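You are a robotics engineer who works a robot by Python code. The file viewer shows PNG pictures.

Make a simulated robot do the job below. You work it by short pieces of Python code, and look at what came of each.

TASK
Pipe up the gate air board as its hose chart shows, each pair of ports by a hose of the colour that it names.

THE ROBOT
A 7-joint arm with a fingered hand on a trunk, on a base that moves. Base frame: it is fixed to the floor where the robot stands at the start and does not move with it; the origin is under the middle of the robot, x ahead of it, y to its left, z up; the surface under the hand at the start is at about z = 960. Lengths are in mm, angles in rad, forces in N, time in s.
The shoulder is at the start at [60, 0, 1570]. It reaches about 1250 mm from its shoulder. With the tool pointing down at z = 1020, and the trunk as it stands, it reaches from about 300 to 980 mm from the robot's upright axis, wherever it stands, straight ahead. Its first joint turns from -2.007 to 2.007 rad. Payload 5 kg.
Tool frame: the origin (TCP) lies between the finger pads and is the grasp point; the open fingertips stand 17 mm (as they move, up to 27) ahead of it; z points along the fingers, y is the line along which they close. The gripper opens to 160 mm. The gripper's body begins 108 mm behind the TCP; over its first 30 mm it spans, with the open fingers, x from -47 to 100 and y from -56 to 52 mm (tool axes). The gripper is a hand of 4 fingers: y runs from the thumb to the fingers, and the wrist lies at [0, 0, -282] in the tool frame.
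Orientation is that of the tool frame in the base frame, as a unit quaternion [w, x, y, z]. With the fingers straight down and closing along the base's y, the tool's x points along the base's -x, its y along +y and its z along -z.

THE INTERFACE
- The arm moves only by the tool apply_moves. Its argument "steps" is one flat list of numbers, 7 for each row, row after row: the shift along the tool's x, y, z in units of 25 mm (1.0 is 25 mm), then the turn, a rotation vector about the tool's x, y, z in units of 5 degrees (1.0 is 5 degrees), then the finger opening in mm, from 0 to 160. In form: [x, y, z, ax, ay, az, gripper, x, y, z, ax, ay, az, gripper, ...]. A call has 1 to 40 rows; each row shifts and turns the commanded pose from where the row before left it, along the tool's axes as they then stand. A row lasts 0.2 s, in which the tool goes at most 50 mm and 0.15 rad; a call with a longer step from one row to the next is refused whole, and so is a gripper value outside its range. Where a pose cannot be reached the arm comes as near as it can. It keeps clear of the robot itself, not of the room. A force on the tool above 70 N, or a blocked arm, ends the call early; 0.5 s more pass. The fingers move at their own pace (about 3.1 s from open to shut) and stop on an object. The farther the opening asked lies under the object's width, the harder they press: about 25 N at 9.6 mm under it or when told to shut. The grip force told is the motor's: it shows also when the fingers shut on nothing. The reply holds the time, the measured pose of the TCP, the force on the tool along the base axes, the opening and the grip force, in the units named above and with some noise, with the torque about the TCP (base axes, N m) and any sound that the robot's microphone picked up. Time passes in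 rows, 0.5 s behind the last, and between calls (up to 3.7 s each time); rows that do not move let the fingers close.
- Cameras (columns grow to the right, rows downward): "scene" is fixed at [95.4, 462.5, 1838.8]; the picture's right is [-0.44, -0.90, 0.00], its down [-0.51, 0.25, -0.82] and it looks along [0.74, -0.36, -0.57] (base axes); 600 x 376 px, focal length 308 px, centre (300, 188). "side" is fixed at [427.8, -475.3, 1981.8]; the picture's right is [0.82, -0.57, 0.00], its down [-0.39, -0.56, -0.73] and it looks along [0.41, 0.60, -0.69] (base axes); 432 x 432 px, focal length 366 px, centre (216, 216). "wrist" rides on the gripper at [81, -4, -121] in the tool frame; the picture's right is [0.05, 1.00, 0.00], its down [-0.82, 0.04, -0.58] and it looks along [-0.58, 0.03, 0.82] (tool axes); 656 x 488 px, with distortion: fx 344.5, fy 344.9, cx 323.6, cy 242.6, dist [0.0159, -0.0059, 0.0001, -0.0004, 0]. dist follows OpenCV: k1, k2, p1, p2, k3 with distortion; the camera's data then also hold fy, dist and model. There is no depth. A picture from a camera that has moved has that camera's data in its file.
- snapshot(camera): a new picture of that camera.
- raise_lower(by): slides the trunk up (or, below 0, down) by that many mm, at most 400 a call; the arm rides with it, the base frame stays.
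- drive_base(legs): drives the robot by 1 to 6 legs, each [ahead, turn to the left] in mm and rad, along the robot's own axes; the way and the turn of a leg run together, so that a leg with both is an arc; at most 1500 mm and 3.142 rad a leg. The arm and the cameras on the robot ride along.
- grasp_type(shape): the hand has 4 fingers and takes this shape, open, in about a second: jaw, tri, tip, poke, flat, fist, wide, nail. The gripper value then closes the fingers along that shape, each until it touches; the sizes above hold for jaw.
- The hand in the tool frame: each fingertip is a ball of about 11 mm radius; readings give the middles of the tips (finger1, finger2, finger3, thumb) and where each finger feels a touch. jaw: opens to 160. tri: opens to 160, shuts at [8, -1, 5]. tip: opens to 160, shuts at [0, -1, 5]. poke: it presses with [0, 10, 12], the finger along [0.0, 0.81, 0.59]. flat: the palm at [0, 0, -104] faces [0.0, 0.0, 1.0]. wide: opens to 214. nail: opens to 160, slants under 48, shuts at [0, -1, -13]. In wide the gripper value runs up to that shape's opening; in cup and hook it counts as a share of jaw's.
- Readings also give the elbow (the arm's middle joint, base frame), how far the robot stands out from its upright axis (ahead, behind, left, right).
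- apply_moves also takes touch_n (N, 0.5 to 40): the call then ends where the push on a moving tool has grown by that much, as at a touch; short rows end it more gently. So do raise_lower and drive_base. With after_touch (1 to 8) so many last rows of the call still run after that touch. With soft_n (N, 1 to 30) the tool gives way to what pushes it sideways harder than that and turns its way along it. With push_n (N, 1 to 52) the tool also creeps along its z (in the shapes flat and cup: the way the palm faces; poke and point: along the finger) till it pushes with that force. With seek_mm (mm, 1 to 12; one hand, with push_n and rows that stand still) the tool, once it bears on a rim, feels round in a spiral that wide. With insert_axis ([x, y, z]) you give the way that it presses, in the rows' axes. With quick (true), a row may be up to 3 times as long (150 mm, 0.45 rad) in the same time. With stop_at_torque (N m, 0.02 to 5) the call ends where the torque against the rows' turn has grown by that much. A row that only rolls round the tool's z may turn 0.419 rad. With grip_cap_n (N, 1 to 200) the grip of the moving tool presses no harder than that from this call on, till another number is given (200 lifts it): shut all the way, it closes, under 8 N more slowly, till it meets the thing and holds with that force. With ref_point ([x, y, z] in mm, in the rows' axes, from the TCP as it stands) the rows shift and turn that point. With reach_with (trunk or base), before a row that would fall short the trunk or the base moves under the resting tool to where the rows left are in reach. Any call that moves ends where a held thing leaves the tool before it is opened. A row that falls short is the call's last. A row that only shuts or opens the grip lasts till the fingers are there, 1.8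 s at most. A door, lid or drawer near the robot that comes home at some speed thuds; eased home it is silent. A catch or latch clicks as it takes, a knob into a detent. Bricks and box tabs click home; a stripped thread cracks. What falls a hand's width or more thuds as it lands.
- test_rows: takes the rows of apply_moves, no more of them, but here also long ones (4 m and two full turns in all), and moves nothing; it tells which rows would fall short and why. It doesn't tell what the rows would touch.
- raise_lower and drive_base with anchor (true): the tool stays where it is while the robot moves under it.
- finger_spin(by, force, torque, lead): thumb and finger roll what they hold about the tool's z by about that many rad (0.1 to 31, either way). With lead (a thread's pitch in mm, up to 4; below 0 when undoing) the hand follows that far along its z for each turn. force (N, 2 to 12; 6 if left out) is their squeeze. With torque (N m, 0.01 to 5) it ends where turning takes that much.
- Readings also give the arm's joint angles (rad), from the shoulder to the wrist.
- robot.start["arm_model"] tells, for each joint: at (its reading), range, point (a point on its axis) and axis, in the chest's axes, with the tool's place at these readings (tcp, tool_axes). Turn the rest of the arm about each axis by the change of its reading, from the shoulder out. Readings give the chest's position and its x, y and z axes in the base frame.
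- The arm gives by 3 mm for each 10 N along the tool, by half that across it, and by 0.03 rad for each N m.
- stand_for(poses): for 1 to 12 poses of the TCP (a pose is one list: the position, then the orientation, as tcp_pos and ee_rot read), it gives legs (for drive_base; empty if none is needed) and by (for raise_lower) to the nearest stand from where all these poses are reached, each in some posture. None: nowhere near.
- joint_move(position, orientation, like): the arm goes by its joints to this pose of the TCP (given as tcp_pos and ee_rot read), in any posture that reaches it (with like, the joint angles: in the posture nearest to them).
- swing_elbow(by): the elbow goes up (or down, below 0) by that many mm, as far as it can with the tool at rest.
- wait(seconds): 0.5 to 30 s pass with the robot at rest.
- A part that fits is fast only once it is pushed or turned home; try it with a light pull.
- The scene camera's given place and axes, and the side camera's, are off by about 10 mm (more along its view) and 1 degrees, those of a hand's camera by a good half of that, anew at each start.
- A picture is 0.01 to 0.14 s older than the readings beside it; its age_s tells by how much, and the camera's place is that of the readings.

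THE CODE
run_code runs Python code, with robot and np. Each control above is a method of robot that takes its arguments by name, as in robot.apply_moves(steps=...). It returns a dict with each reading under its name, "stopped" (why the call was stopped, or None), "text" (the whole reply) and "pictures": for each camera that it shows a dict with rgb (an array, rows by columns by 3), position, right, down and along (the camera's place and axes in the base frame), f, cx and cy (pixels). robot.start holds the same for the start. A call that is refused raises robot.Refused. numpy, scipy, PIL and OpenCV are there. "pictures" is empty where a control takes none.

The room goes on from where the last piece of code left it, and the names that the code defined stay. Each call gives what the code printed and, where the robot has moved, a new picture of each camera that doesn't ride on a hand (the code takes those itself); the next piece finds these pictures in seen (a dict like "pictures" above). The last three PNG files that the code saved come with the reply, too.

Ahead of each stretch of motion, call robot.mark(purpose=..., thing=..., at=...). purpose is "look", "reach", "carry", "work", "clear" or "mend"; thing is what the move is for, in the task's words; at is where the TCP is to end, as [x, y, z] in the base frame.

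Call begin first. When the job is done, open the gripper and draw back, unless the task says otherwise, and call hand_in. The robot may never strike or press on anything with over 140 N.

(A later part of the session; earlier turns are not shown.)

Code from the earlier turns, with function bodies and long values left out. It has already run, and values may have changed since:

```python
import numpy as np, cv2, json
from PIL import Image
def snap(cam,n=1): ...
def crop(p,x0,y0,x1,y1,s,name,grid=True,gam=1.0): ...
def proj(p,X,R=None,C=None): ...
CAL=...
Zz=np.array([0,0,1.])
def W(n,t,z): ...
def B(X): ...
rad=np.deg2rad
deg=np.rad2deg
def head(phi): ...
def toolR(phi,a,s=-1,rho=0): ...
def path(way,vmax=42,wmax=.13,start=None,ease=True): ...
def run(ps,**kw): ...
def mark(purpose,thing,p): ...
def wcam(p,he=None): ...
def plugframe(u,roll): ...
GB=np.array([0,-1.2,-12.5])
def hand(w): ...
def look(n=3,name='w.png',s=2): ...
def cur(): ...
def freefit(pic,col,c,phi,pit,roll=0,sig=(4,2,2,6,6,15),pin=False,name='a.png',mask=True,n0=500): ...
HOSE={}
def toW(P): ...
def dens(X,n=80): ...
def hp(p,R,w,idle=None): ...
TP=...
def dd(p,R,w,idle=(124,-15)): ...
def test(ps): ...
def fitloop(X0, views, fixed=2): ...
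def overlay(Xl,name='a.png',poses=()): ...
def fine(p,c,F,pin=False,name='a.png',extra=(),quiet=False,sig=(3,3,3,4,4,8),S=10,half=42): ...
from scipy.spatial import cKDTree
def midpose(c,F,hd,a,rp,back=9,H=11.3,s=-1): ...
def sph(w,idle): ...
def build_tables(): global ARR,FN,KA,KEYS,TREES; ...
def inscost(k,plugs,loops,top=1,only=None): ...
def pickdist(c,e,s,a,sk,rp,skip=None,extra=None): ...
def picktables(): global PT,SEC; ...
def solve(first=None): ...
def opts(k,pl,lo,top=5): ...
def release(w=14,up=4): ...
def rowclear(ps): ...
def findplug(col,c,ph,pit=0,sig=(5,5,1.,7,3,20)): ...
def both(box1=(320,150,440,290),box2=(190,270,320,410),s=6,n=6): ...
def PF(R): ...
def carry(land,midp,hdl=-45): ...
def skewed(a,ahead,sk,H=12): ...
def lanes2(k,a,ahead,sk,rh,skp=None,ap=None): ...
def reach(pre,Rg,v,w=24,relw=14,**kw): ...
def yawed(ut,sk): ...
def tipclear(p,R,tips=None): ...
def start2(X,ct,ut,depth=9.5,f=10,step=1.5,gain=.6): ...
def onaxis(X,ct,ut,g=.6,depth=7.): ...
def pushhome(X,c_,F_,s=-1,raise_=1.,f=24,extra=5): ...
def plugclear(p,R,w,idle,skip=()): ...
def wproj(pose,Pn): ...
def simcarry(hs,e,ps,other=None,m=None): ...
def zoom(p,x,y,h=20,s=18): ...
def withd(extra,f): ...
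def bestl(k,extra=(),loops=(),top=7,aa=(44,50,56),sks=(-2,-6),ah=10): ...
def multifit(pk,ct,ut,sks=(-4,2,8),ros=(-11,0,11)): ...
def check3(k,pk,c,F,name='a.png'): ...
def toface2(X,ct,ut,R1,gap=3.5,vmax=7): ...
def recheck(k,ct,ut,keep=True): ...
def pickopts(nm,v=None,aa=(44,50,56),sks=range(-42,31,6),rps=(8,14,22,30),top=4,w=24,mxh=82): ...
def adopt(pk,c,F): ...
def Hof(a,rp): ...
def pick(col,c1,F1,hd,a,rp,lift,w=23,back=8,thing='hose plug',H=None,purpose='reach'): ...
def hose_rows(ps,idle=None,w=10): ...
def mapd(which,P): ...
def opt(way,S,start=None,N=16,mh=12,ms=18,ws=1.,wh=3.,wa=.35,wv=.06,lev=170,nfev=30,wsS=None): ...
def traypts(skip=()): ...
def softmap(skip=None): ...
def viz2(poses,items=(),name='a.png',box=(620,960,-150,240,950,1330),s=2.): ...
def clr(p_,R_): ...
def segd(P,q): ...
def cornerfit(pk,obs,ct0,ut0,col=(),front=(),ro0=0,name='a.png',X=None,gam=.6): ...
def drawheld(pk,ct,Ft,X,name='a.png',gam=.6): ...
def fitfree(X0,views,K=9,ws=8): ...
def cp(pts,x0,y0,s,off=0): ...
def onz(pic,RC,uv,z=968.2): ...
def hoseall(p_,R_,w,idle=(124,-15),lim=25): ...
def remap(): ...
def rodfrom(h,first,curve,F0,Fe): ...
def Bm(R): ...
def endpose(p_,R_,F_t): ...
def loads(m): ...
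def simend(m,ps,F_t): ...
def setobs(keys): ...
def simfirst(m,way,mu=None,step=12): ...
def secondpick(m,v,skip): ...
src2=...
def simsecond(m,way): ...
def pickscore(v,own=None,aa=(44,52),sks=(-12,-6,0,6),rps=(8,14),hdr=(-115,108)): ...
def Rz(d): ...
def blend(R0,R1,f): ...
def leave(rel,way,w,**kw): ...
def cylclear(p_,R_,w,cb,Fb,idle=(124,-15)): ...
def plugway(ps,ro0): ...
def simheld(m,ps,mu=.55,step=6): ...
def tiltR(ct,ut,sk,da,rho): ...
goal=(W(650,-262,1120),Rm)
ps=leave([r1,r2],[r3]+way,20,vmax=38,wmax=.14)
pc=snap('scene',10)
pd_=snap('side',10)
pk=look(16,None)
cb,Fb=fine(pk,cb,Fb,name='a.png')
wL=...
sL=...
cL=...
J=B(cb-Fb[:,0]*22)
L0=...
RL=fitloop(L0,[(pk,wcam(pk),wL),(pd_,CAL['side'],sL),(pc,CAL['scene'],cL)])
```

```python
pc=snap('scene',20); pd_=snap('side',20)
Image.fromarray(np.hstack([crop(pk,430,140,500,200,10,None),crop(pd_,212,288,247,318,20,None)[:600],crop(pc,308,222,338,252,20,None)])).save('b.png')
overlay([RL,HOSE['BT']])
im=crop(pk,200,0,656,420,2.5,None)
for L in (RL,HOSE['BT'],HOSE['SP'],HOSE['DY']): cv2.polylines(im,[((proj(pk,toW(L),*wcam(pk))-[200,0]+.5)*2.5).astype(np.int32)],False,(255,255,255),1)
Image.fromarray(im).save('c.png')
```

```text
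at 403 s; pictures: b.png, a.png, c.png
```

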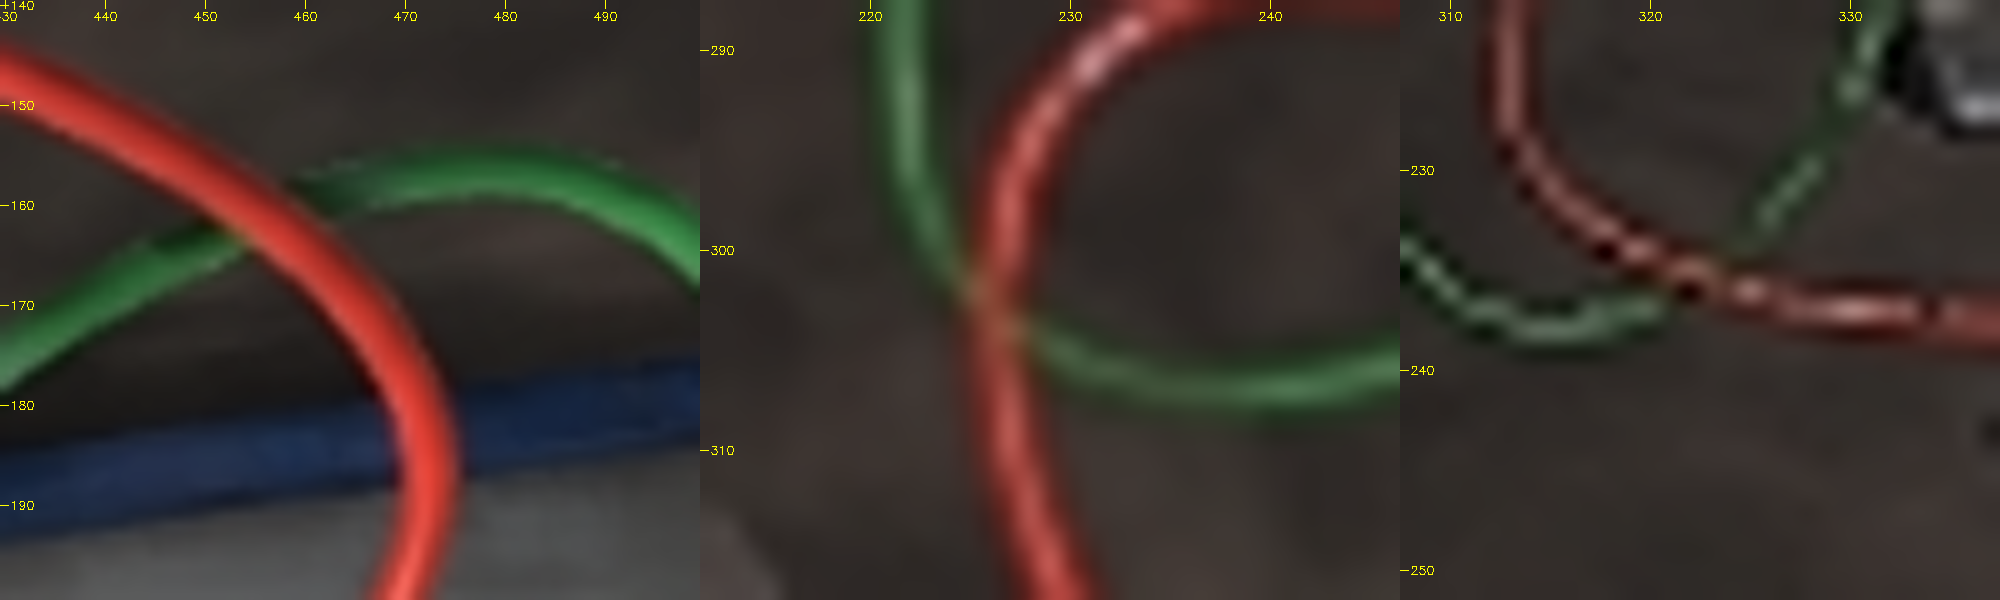

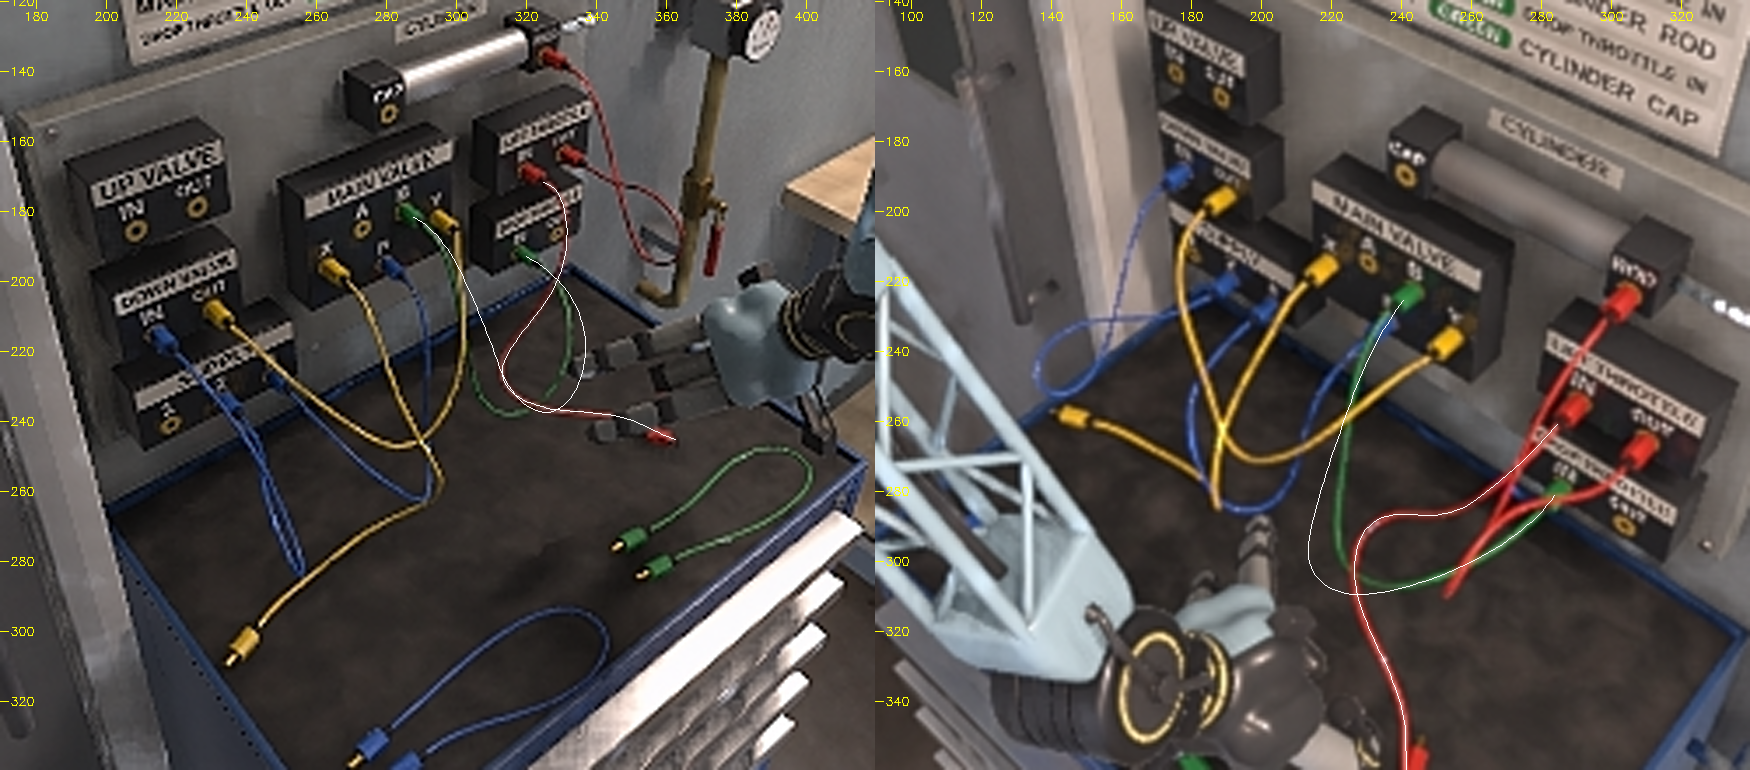

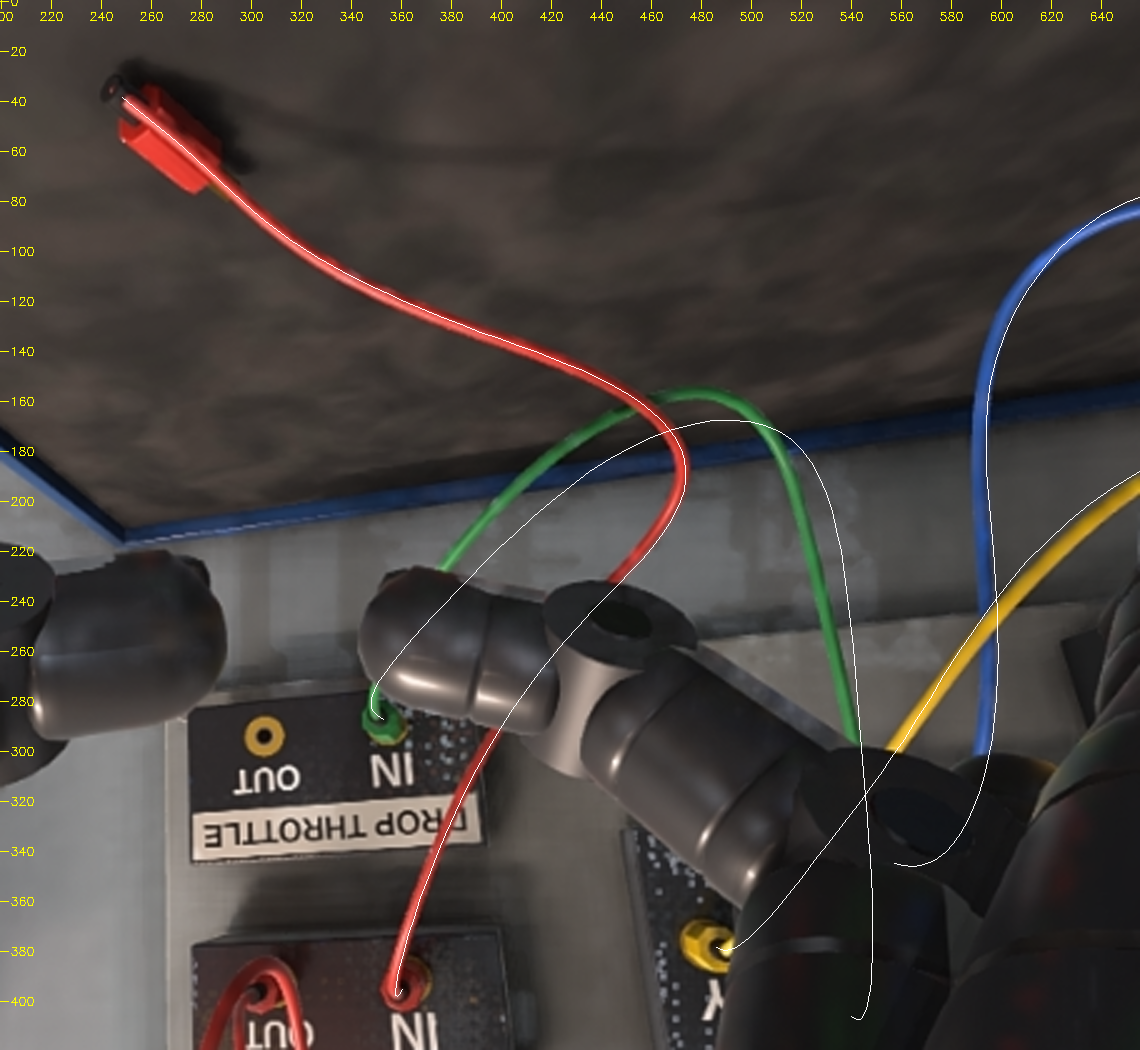

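```python
wG=np.array([(349,277),(377,227),(395,205),(420,180),(450,163),(478,156),(500,164),(514,188),(524,225),(534,265),(541,292)],float)
sG=cp([(1590,270),(1530,320),(1450,372),(1350,415),(1270,430),(1200,418),(1160,390),(1142,310),(1148,230),(1160,120),(1170,30)],190,250,7.5,900)
cG=cp([(412,272),(450,312),(470,380),(468,460),(450,510),(420,550),(380,582),(340,590),(295,568),(265,510),(255,450),(222,300),(200,230),(165,187)],270,160,7.5)
BTn=fitloop(HOSE['BT'][::7].tolist()+[[915,-118.2,1229.3]] if False else np.array([[915,-283.6,1102.9],[860,-278,1095],[810,-245,1065],[785,-195,1035],[795,-155,1045],[820,-138,1110],[855,-128,1190],[915,-118.2,1229.3]],float),[(pk,wcam(pk),wG),(pd_,CAL['side'],sG),(pc,CAL['scene'],cG)])
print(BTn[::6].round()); HOSE['BT']=BTn; print('gap to green',cKDTree(dens(BTn,300)).query(dens(RL,300))[0].min()); remap(); overlay([RL,BTn])
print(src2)
```

```text
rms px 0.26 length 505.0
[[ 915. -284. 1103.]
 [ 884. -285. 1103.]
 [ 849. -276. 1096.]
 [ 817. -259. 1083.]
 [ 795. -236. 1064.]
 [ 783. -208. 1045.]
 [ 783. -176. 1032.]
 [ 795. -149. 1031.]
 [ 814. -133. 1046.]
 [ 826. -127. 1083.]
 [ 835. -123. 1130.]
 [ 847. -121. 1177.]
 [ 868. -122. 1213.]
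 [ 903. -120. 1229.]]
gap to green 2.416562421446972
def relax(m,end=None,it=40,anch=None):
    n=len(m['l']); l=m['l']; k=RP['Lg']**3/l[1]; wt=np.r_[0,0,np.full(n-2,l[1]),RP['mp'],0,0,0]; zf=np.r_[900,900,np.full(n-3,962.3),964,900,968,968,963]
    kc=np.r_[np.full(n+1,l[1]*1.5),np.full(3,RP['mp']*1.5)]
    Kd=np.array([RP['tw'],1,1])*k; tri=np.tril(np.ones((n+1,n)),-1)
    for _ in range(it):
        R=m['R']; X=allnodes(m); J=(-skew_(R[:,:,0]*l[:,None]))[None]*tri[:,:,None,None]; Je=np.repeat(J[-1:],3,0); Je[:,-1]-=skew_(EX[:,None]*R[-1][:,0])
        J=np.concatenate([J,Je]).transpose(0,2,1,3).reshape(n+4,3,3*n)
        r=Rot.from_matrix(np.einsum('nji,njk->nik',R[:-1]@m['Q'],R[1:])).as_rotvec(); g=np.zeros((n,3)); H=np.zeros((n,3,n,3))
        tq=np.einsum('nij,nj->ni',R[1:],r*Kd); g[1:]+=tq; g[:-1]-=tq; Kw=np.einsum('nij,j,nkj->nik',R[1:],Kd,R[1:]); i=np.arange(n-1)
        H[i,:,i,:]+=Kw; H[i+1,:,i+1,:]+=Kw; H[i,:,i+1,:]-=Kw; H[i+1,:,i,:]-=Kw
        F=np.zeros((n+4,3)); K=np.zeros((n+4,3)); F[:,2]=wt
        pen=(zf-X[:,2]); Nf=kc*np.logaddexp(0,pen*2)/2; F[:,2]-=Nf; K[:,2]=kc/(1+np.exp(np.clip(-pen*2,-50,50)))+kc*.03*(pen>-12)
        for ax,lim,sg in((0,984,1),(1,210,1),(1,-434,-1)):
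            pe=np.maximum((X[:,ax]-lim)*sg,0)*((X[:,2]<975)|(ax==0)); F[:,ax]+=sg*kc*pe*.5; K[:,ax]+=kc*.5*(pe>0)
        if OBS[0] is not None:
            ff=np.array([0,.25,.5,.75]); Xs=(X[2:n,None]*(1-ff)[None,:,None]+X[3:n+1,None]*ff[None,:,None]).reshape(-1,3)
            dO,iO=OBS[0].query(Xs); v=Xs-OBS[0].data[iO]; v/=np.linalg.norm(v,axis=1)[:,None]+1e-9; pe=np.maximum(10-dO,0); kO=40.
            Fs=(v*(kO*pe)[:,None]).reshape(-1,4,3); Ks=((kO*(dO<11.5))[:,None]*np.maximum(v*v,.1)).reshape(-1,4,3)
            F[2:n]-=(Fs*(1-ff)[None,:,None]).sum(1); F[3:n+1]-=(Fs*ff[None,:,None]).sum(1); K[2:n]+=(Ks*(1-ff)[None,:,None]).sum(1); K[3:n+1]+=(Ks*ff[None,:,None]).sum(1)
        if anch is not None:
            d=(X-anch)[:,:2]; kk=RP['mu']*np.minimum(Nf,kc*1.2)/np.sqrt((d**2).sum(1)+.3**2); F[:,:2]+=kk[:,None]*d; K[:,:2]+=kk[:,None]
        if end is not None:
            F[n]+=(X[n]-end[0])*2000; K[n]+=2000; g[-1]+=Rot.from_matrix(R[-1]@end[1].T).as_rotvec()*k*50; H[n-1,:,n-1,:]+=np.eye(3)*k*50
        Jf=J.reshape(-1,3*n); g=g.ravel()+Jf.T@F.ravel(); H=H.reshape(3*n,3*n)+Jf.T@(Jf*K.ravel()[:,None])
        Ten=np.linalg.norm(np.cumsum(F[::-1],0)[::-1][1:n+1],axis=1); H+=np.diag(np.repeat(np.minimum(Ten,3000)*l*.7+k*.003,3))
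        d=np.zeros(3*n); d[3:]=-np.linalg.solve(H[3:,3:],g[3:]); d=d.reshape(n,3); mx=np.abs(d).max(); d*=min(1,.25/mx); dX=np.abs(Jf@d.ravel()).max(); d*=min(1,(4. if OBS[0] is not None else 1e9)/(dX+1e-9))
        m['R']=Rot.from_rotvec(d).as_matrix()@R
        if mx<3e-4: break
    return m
at 403 s; pictures: a.png
```

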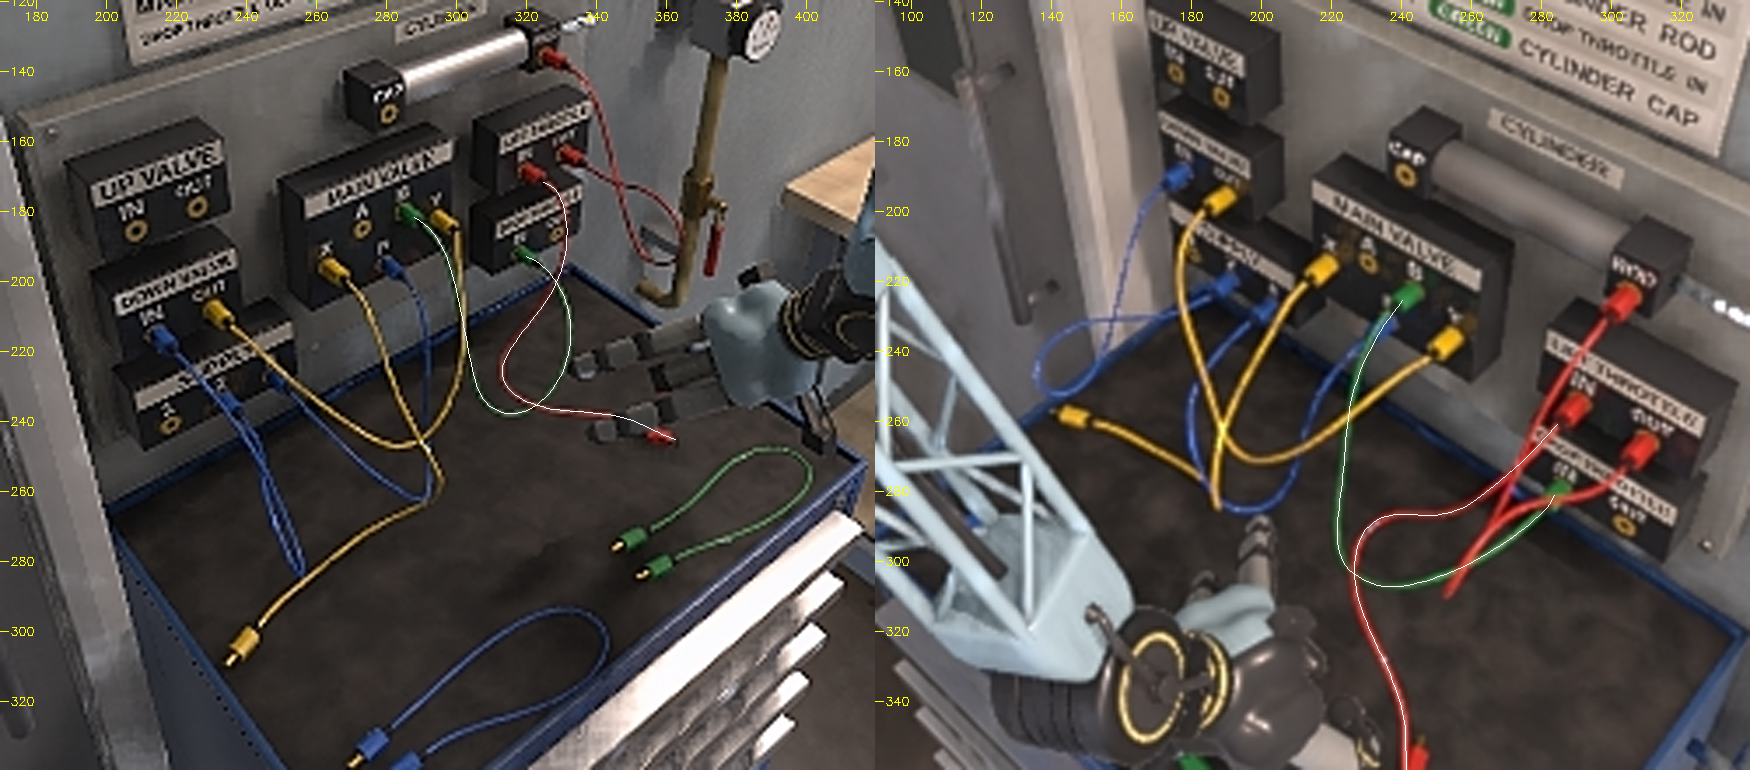

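```python
def hose_to(Jn,RL0=RL):
    d=np.r_[0,np.cumsum(np.linalg.norm(np.diff(RL0[::-1],axis=0),axis=1))][::-1]; k=np.clip(1-d/230,0,1)**1.3
    return RL0+k[:,None]*(np.array(Jn)-J)
piv=B(cb+Fb[:,0]*9)
for ph_ in (-20,-40,-55,-70,-85):
    u=np.array([np.cos(rad(ph_)),np.sin(rad(ph_)),0]); cn=piv-u*9+np.array([3,0,0]); Jn=cn-u*22; L=dens(hose_to(Jn),200); cW=W(*cn)
    dL=np.linalg.norm(L-Jn,axis=1)
    for a,rp in ((50,8),(50,16),(58,16),(64,20)):
        pg,Rg=midpose(cW,plugframe(head(ph_),0),ph_,a,rp,back=8,H=Hof(a,rp)); P,r,nm=hp(pg,Rg,20,(124,-15)); o={}
        for k in ('f2','f1','f3','body','cam'):
            D=np.linalg.norm(P[nm==k][:,None]-L[None],axis=2)-r[nm==k][:,None]-2; i,j=np.unravel_index(D.argmin(),D.shape)
            if D.min()<10: o[k]=(round(D.min()),'s',round(dL[j]),'dz',round(L[j,2]-P[nm==k][i,2]))
        print(ph_,cn[:2].round(),a,rp,o,{k:v for k,v in hoseall(pg,Rg,20).items() if k!='RL'})
```

```text
-20 [ 713. -296.] 50 8 {'f2': (-11, 's', 27, 'dz', -1), 'f3': (-8, 's', 123, 'dz', 0)} {'BT': (9, 'f3')}
-20 [ 713. -296.] 50 16 {'f2': (-9, 's', 29, 'dz', -2), 'f3': (-8, 's', 135, 'dz', -4)} {'BT': (5, 'f3')}
-20 [ 713. -296.] 58 16 {'f2': (-9, 's', 29, 'dz', -3), 'f3': (-9, 's', 135, 'dz', -2)} {'BT': (2, 'f3')}
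-20 [ 713. -296.] 64 20 {'f2': (-7, 's', 29, 'dz', -5), 'f3': (-3, 's', 135, 'dz', -8)} {'BT': (1, 'f3')}
-40 [ 715. -293.] 50 8 {'f2': (-13, 's', 44, 'dz', 0), 'f3': (9, 's', 103, 'dz', -16)} {'BT': (8, 'f3')}
-40 [ 715. -293.] 50 16 {'f2': (-8, 's', 44, 'dz', -5)} {'BT': (1, 'f3')}
-40 [ 715. -293.] 58 16 {'f2': (-6, 's', 45, 'dz', -6)} {'BT': (3, 'f3')}
-40 [ 715. -293.] 64 20 {'f2': (-3, 's', 37, 'dz', -7), 'f1': (4, 's', 118, 'dz', 7)} {'BT': (1, 'f3')}
-55 [ 717. -292.] 50 8 {'f2': (-9, 's', 56, 'dz', -3), 'f1': (6, 's', 99, 'dz', 14)} {'BT': (10, 'f3')}
-55 [ 717. -292.] 50 16 {'f2': (-7, 's', 51, 'dz', -2), 'f1': (-1, 's', 101, 'dz', 8)} {'BT': (8, 'f3')}
-55 [ 717. -292.] 58 16 {'f2': (-5, 's', 51, 'dz', -5), 'f1': (-8, 's', 104, 'dz', 5)} {'BT': (10, 'f3')}
-55 [ 717. -292.] 64 20 {'f2': (-1, 's', 53, 'dz', -8), 'f1': (-12, 's', 108, 'dz', -1)} {'BT': (8, 'f1')}
-70 [ 719. -291.] 50 8 {'f2': (1, 's', 61, 'dz', -9), 'f1': (-7, 's', 95, 'dz', 7)} {'BT': (14, 'f3')}
-70 [ 719. -291.] 50 16 {'f2': (4, 's', 47, 'dz', -4), 'f1': (-14, 's', 95, 'dz', 1)} {'BT': (15, 'f3')}
-70 [ 719. -291.] 58 16 {'f2': (5, 's', 48, 'dz', -5), 'f1': (-7, 's', 95, 'dz', -7)} {'BT': (12, 'f1')}
-70 [ 719. -291.] 64 20 {'f2': (8, 's', 48, 'dz', -10), 'f1': (2, 's', 95, 'dz', -14)} {'BT': (7, 'f1')}
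-85 [ 721. -290.] 50 8 {'f1': (-10, 's', 94, 'dz', -4)} {'BT': (12, 'f1')}
-85 [ 721. -290.] 50 16 {'f1': (-6, 's', 90, 'dz', -7)} {'BT': (10, 'f1')}
-85 [ 721. -290.] 58 16 {'f1': (4, 's', 90, 'dz', -16)} {'BT': (7, 'f1')}
-85 [ 721. -290.] 64 20 {} {'BT': (5, 'f1')}
at 403 s; pictures: none, as the robot has not moved
```

```python
print(hand(34)['nails'].round(1)); print(hand(20)['nails'].round(1)); print(GB)
def nailc(w):
    N_=hand(w)['nails']; T=N_[N_[:,1]<0]; return np.r_[0,T[:,1].max()+T[:,3].max(),T[T[:,1]>T[:,1].max()-1.][:,2].mean()]
print(nailc(34))
def pushpose(cb,ph0,phi,psi,gap=0,dz=0,w=34,a=58,rp=5,pv=12,al=-18):
    piv=cb+head(ph0)*pv; piv=W(*B(piv)[:2],967.2+dz); u=head(phi); lf=np.cross(Zz,u)
    q=piv+u*(al-pv)-lf*(3.9+gap); R=toolR(psi,a,-1,rp); return q-R@nailc(w),R
p_,R_=pushpose(cb,24.6,24.6,12,gap=4); print(B(p_).round(1),dd(p_,R_,34),hoseall(p_,R_,34),cylclear(p_,R_,34,cb,Fb),plugclear(p_,R_,34,(124,-15),['R2b']))
P,r,nm=hp(p_,R_,34,(124,-15)); print({k:round(float((P[nm==k][:,2]-r[nm==k]).min()),1) for k in ('nails','th','f2','f1','cam')})
for phi,psi in ((10,0),(-10,-15),(-30,-32),(-45,-45)):
    p_,R_=pushpose(cb,24.6,phi,psi); Jn=B(cb+head(24.6)*12-head(phi)*34); HOSE['RL']=hose_to(Jn); print(phi,B(p_).round(),Jn.round(),dd(p_,R_,34)[0],hoseall(p_,R_,34),plugclear(p_,R_,34,(124,-15),['R2b'])[0])
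HOSE['RL']=RL
```

```text
[[ -7.4 -20.9   0.6   1. ]
 [ -7.4  18.9   0.6   1. ]
 [  7.4 -20.9   0.6   1. ]
 [  7.4  18.9   0.6   1. ]]
[[ -7.4 -13.9   0.6   1. ]
 [ -7.4  11.9   0.6   1. ]
 [  7.4 -13.9   0.6   1. ]
 [  7.4  11.9   0.6   1. ]]
[  0.   -1.2 -12.5]
[  0.  -19.9   0.6]
[ 693.2 -298.4  969.4] ([(6, 'f1', 'tray'), (47, 'cam', 'rimF')], [(8, 'th', 'RL'), (87, 'f3', 'BT')]) {'RL': (8, 'th')} (2.3, 'nails') [(-9, 'f1', 'G2a'), (25, 'f1', 'G2b')]
{'nails': 962.2, 'th': 966.7, 'f2': 971.1, 'f1': 966.1, 'cam': 1016.4}
10 [ 692. -287.  969.] [ 688. -304.  967.] [(6, 'f1', 'tray'), (47, 'cam', 'rimF')] {'RL': (5, 'th')} (8, 'f1', 'G2a')
-10 [ 696. -277.  969.] [ 688. -292.  967.] [(6, 'f1', 'tray'), (47, 'cam', 'rimF')] {'RL': (6, 'th')} (31, 'f1', 'G2a')
-30 [ 704. -269.  969.] [ 692. -281.  967.] [(6, 'f1', 'tray'), (51, 'cam', 'rimF')] {'BT': (6, 'f3'), 'RL': (-9, 'f3')} (46, 'cam', 'G2b')
-45 [ 711. -265.  969.] [ 698. -274.  967.] [(6, 'f1', 'tray'), (63, 'cam', 'rimF')] {'BT': (-2, 'f3'), 'RL': (-1, 'f2')} (41, 'cam', 'G2b')
at 403 s; pictures: none, as the robot has not moved
```

```python
def strokeeval(seq,w,a):
    for phi,psi,rp,gap in seq:
        p_,R_=pushpose(cb,24.6,phi,psi,gap=gap,w=w,a=a,rp=rp); Jn=B(cb+head(24.6)*12-head(phi)*34); HOSE['RL']=hose_to(Jn)
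        P,r,nm=hp(p_,R_,w,(124,-15)); lo={k:round(float((P[nm==k][:,2]-r[nm==k]).min())) for k in ('nails','th')}
        print(' ',phi,psi,rp,lo,dd(p_,R_,w)[0][0],hoseall(p_,R_,w),plugclear(p_,R_,w,(124,-15),['R2b'])[0],cylclear(p_,R_,w,W(*Jn)+head(phi)*22,plugframe(head(phi),0)))
    HOSE['RL']=RL
for a in (58,66):
    print(a); strokeeval([(24.6,0,12,5),(10,-6,12,0),(-10,-16,13,0),(-30,-28,15,0),(-45,-38,17,0)],30,a)
```

```text
58
  24.6 0 12 {'nails': 962, 'th': 965} (23, 'f1', 'tray') {'RL': (7, 'nails')} (24, 'f1', 'G2a') (2.8, 'nails')
  10 -6 12 {'nails': 962, 'th': 965} (23, 'f1', 'tray') {'RL': (5, 'nails')} (29, 'f1', 'G2a') (-0.5, 'nails')
  -10 -16 13 {'nails': 962, 'th': 965} (26, 'f1', 'tray') {'RL': (6, 'nails')} (42, 'f1', 'G2a') (-1.0, 'nails')
  -30 -28 15 {'nails': 962, 'th': 965} (30, 'f1', 'tray') {'BT': (0, 'f3'), 'RL': (-9, 'f3')} (57, 'f1', 'G2a') (-1.3, 'nails')
  -45 -38 17 {'nails': 962, 'th': 964} (35, 'f1', 'tray') {'BT': (-10, 'f3'), 'RL': (-1, 'nails')} (44, 'cam', 'G2b') (-1.5, 'nails')
66
  24.6 0 12 {'nails': 963, 'th': 966} (28, 'f1', 'tray') {'RL': (7, 'nails')} (27, 'f1', 'G2a') (2.8, 'nails')
  10 -6 12 {'nails': 963, 'th': 966} (28, 'f1', 'tray') {'RL': (5, 'nails')} (33, 'f1', 'G2a') (-1.1, 'nails')
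  -10 -16 13 {'nails': 963, 'th': 966} (30, 'f1', 'tray') {'BT': (22, 'f3'), 'RL': (6, 'nails')} (49, 'f1', 'G2a') (-1.6, 'nails')
  -30 -28 15 {'nails': 963, 'th': 966} (35, 'f1', 'tray') {'BT': (-3, 'f3'), 'RL': (-11, 'f3')} (67, 'f1', 'G2a') (-1.8, 'nails')
  -45 -38 17 {'nails': 963, 'th': 965} (40, 'f1', 'tray') {'BT': (-10, 'f3'), 'RL': (0, 'f2')} (64, 'cam', 'G2b') (-1.9, 'nails')
at 403 s; pictures: none, as the robot has not moved
```

```python
def collarpose(cW,phi,psi,a=66,rp=8,al=-21,dz=-2.3):
    q=W(*B(cW+head(phi)*al)[:2],967.2+dz); R=toolR(psi,a,-1,rp); return q-R@np.array([0,-1.,.6]),R
pA,RA=collarpose(cb,24.6,14)
for w in (18,4):
    P,r,nm=hp(pA,RA,w,(124,-15)); print(w,B(pA).round(1),{k:round(float((P[nm==k][:,2]-r[nm==k]).min()),1) for k in ('nails','th','f1')},hoseall(pA,RA,w),plugclear(pA,RA,w,(124,-15),['R2b']),plugclear(pA,RA,w,(100,2),['R2b']),cylclear(pA,RA,w,cb,Fb))
for Jn,ph_ in (((702,-338),-52),((715,-345),-55),((725,-355),-60)):
    Jw=W(*Jn,967.2); cW=Jw+head(ph_)*22; HOSE['RL']=hose_to(B(Jw)); L=HOSE['RL']; d=L[-5]-L[-1]
    pB,RB=collarpose(cW,ph_,ph_); print(Jn,ph_,'hose dir',deg(np.arctan2(d[1],d[0])).round(),'set:',dd(pB,RB,4)[0],hoseall(pB,RB,4))
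    for a,rp in ((54,12),(58,14)):
      for sk in (0,15):
        pg,Rg=midpose(cW,plugframe(head(ph_+sk),0),ph_+sk,a,rp,back=8,H=Hof(a,rp)); print('    pick',a,rp,sk,dd(pg,Rg,20)[0][0],hoseall(pg,Rg,20))
HOSE['RL']=RL
```

```text
18 [ 691.1 -310.9  965.6] {'nails': 959.3, 'th': 963.2, 'f1': 973.3} {'RL': (3, 'nails')} [(5, 'f1', 'G2a'), (24, 'f1', 'G2b')] [(20, 'f1', 'G2a'), (46, 'f1', 'G2b')] (1.2, 'nails')
4 [ 691.1 -310.9  965.6] {'nails': 960.2, 'th': 964.2, 'f1': 973.3} {'RL': (-1, 'nails')} [(5, 'f1', 'G2a'), (24, 'f1', 'G2b')] [(20, 'f1', 'G2a'), (46, 'f1', 'G2b')] (-1.4, 'nails')
(702, -338) -52 hose dir 53.0 set: [(13, 'f1', 'tray'), (66, 'th', 'rimR')] {'RL': (-7, 'f2')}
    pick 54 12 0 (17, 'f1', 'tray') {'RL': (-11, 'f1')}
    pick 54 12 15 (17, 'f1', 'tray') {'RL': (-3, 'f2')}
    pick 58 14 0 (24, 'f1', 'tray') {'RL': (-9, 'f1')}
    pick 58 14 15 (24, 'f1', 'tray') {'RL': (-1, 'f1')}
(715, -345) -55 hose dir 58.0 set: [(13, 'f1', 'tray'), (63, 'th', 'rimR')] {'RL': (-11, 'f1')}
    pick 54 12 0 (17, 'f1', 'tray') {'RL': (-7, 'f1')}
    pick 54 12 15 (17, 'f1', 'tray') {'RL': (-6, 'f1')}
    pick 58 14 0 (24, 'f1', 'tray') {'RL': (-1, 'f1')}
    pick 58 14 15 (24, 'f1', 'tray') {'RL': (-9, 'f1')}
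(725, -355) -60 hose dir 62.0 set: [(13, 'f1', 'tray'), (58, 'th', 'rimR')] {'RL': (-7, 'f2')}
    pick 54 12 0 (17, 'f1', 'tray') {'RL': (0, 'f1')}
    pick 54 12 15 (17, 'f1', 'tray') {'RL': (-12, 'f1')}
    pick 58 14 0 (24, 'f1', 'tray') {'RL': (7, 'f1')}
    pick 58 14 15 (24, 'f1', 'tray') {'RL': (-8, 'f1')}
at 403 s; pictures: none, as the robot has not moved
```

```python
pA,RA=collarpose(cb,24.6,11,rp=7,dz=-1.8); preA=pA+Zz*18-head(24)*7
ps=path([(W(662,-298,1030),blend(cur()[1],RA,.8),18),(preA,RA,17)],vmax=30,wmax=.1); ok=test(ps); rowclear(ps)
if ok:
    mark('mend','red hose plug that lies folded under its hose',pA); r=run(ps)
    pk=look(8); cb,Fb=fine(pk,cb,Fb,name='a.png')
```

```text
8 rows [(15, 'nails', 'RL', 7), (30, 'f1', 'tray', 7), (57, 'th', 'rimR', 7), (78, 'body', 'LR', 5), (81, 'f1', 'rimF', 5), (114, 'f3', 'DY', 0)] 
  every row is in reach
fingertips at the last pose, as now bent (base frame): [[656.0, -43.0, 1001.0], [726.0, -126.0, 997.0], [707.0, -22.0, 1025.0], [744.0, -166.0, 994.0]]
[100, 94, 86, 81, 68, 45, 26, 16]
t 405.2 stop None ntz [ 684.  -313.2  982.8] F [0.3 0.4 0. ] M [0.02, -0.04, -0.01] w 18.0 gf 0.1 q [0.099, 0.929, -0.325, 1.864, -1.71, -0.62, -0.417]
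    fingertips: [[29.6, 125.7, -14.4], [0.0, 19.5, -12.0], [-30.1, 125.7, -15.8], [-0.1, -20.6, -14.2]] | joints allow a turn about the tool's z of: [3.316, -3.316]
fine plug [ 710.6 -303.8  965.8] phi,pitch,roll [24.6  0.5 -0.8] n 141 med 0.22 sd [0.3 0.2 0.2 0.2 0.3 0.3]
at 405 s; pictures: scene, side, w.png, a.png
```

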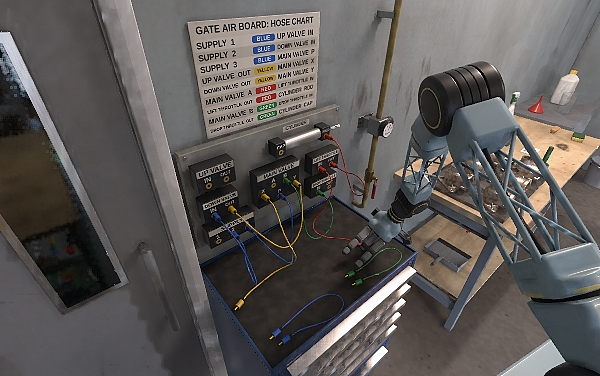

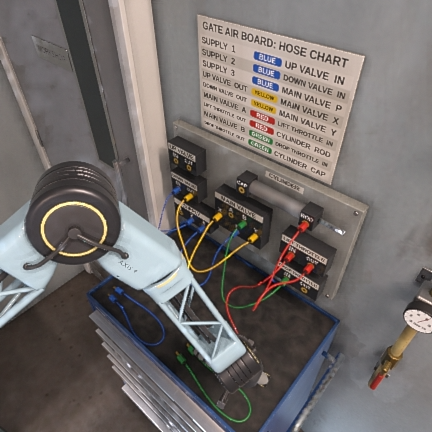

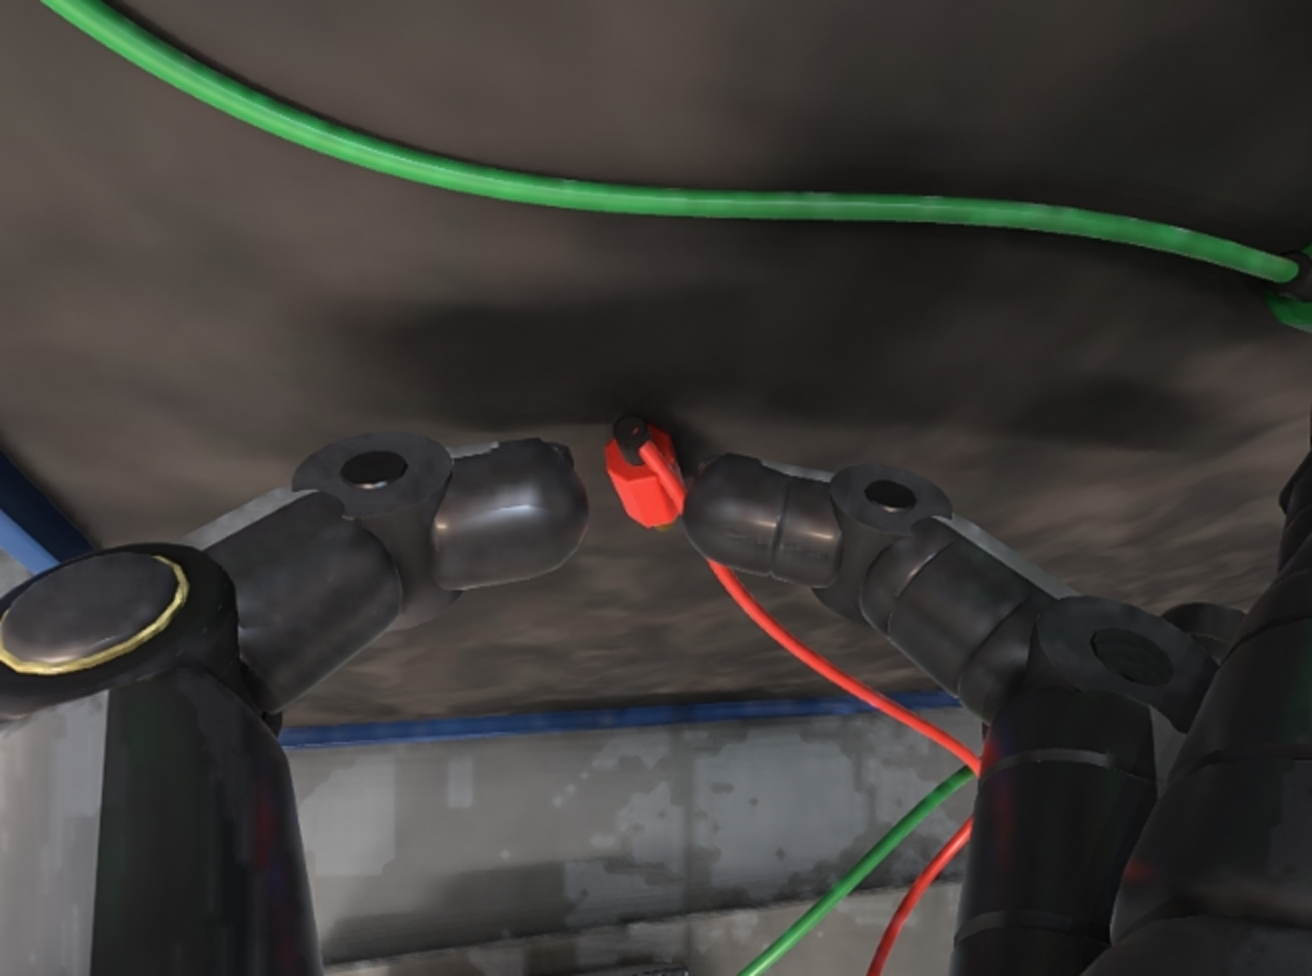

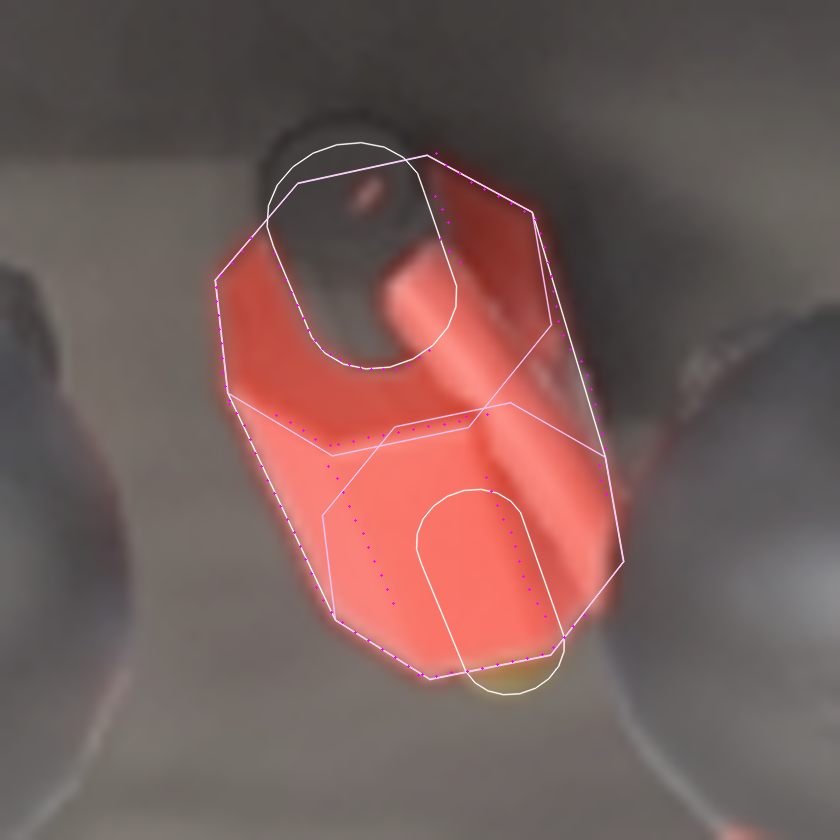

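```python
pA,RA=collarpose(cb,24.6,13,rp=7,dz=-2.0,al=-21)
ps=path([(pA+Zz*3,RA,17)],vmax=5.5,wmax=.05,ease=False)+[(pA+Zz*.8,RA,17),(pA,RA,17),(pA,RA,17),(pA,RA,1),(pA,RA,1),(pA+Zz*1.5,RA,1),(pA+Zz*4,RA,1)]
r=run(ps,grip_cap_n=9)
pk=look(8,'w.png'); crop(pk,270,180,370,290,9,'a.png',gam=.7);
```

```text
t 408.5 stop None ntz [ 690.7 -307.1  970.6] F [ 0.3 -0.2 -0.8] M [-0.04, 0.04, 0.03] w 0.0 gf 9.3 q [0.099, 0.955, -0.314, 1.841, -1.703, -0.618, -0.442]
    fingertips: [[30.8, 107.5, -1.0], [-0.5, 9.1, -11.0], [-30.0, 105.8, -1.4], [0.7, -14.4, -12.5]] | touch: [-, [-0.8, 2.4, -2.4], -, [-0.8, -5.7, -1.0]] | joints allow a turn about the tool's z of: [3.316, -3.316]
at 408 s; pictures: scene, side, w.png, a.png
```

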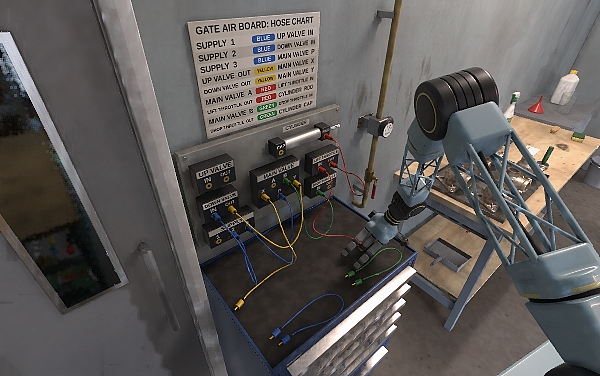

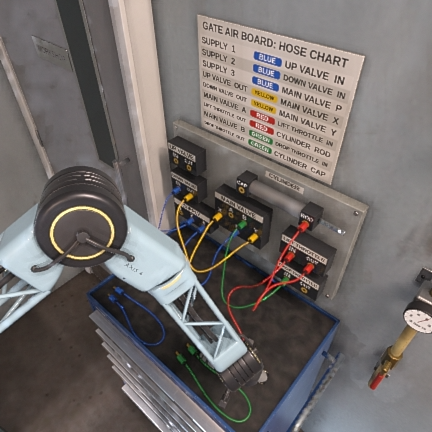

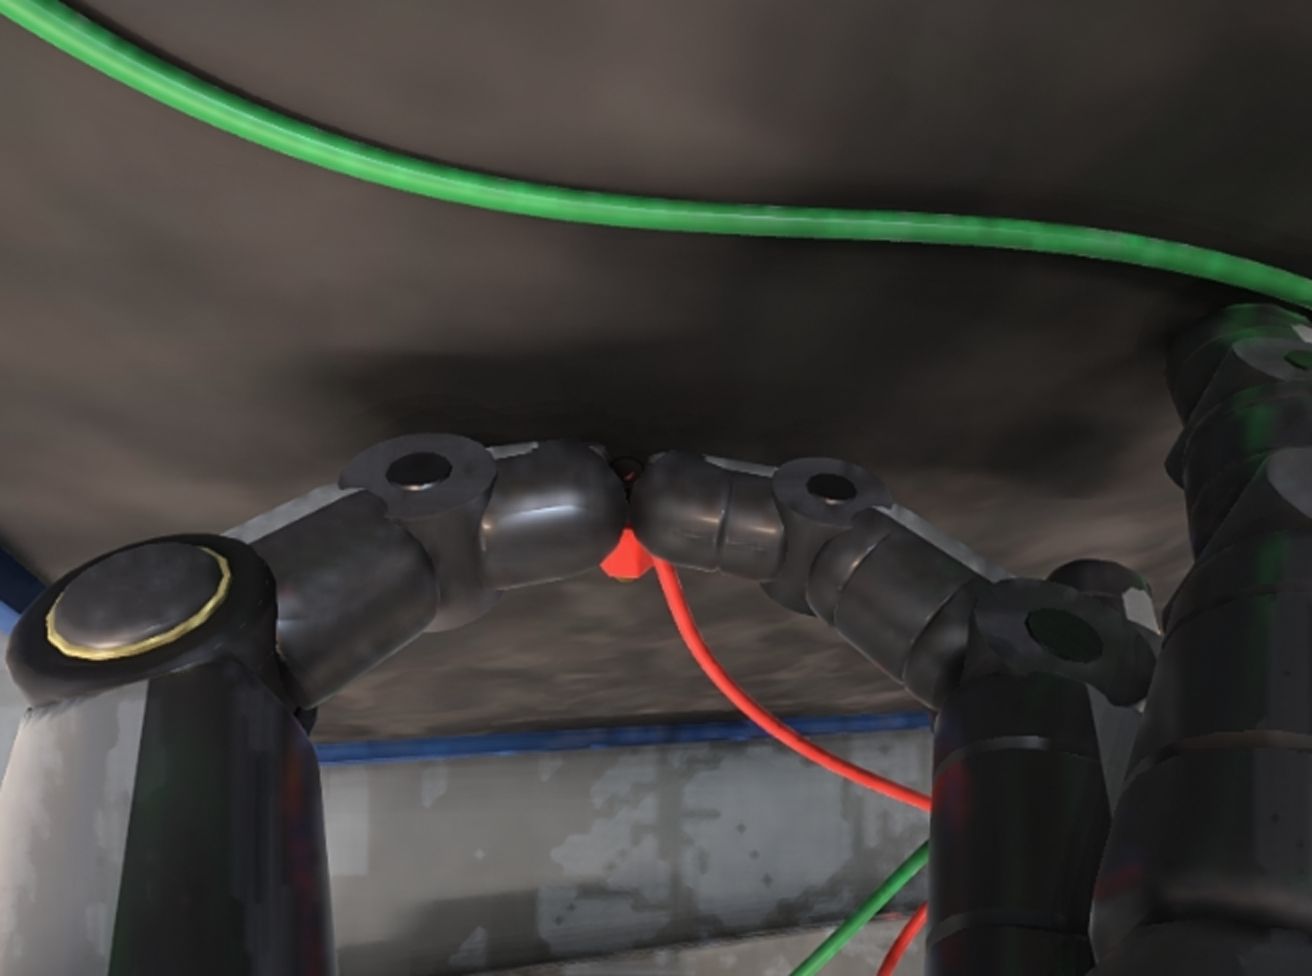

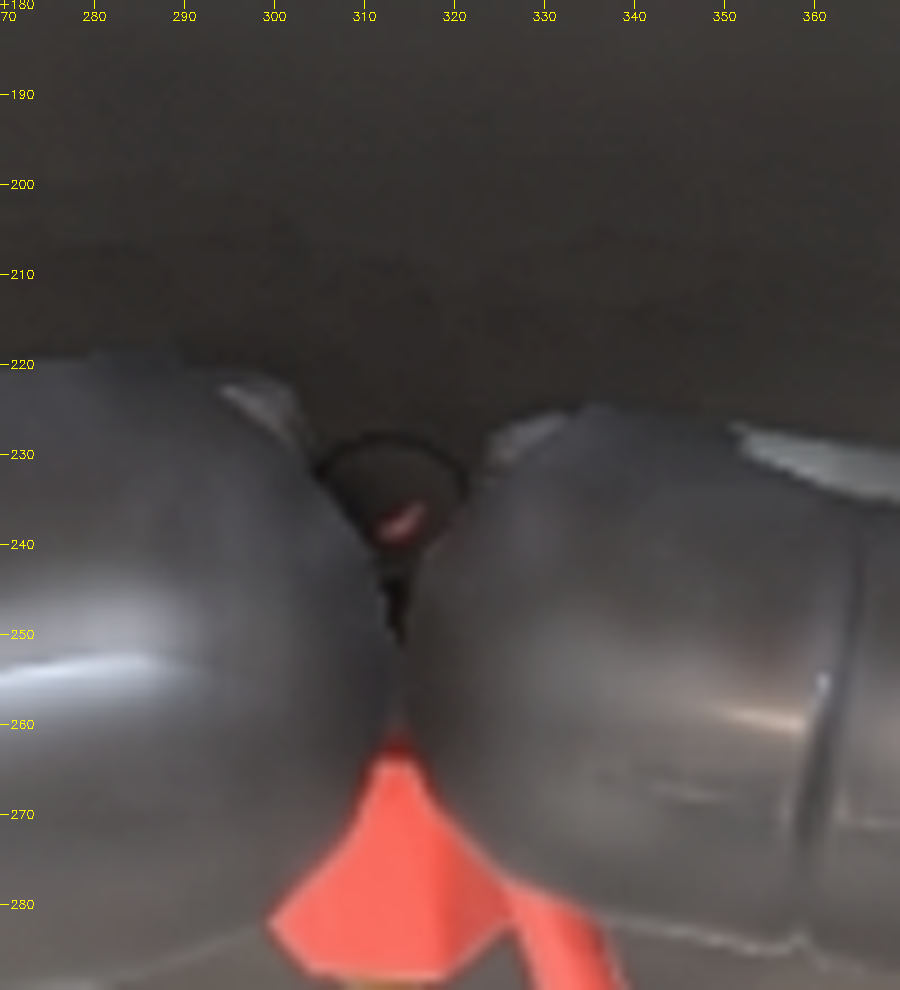

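```python
Jw=W(725,-355,967.2); phB=-62; cB=Jw+head(phB)*22
pB,RB=collarpose(cB,phB,phB,rp=7,dz=-2.0,al=-21)
p,R=cur()
ps=path([((p+pB)/2+Zz*7,blend(R,RB,.5),1),(pB+Zz*3,RB,1)],vmax=20,wmax=.12)+[(pB+Zz*.6,RB,1)]
HOSE.pop('RL'); ok=test([(a_,b_,0) for a_,b_,c_ in ps]); HOSE['RL']=RL
if ok:
    r=run(ps); pk=look(6,'w.png')
    pc=snap('scene',6); pd_=snap('side',6)
    Image.fromarray(np.hstack([crop(pc,290,160,410,280,7.5,None,gam=.8),crop(pd_,200,270,320,390,7.5,None,gam=.8)])).save('b.png')
```

```text
14 rows [(-10, 'f1', 'tray', 13), (21, 'wrist', 'LR', 12), (44, 'f3', 'BT', 5), (49, 'th', 'rimR', 2)] 
  every row is in reach
fingertips at the last pose, as now bent (base frame): [[852.0, -80.0, 969.0], [793.0, -164.0, 978.0], [886.0, -123.0, 993.0], [776.0, -179.0, 977.0]]
t 411.6 stop None ntz [ 727.9 -355.8  969.8] F [-2.4  0.9  4.9] M [0.47, -0.28, 0.21] w 0.0 gf 9.1 q [-0.028, 0.951, -0.26, 1.829, -0.88, -0.033, 0.093]
    fingertips: [[30.5, 98.4, 3.3], [-0.5, 9.1, -11.0], [-30.0, 95.0, 3.8], [0.7, -14.4, -12.5]] | touch: [[34.2, 97.2, 10.2], [-1.5, 1.7, -2.2], -, [-1.2, -6.2, -0.7]] | joints allow a turn about the tool's z of: [5.411, -4.189]
at 412 s; pictures: scene, side, w.png, b.png
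```

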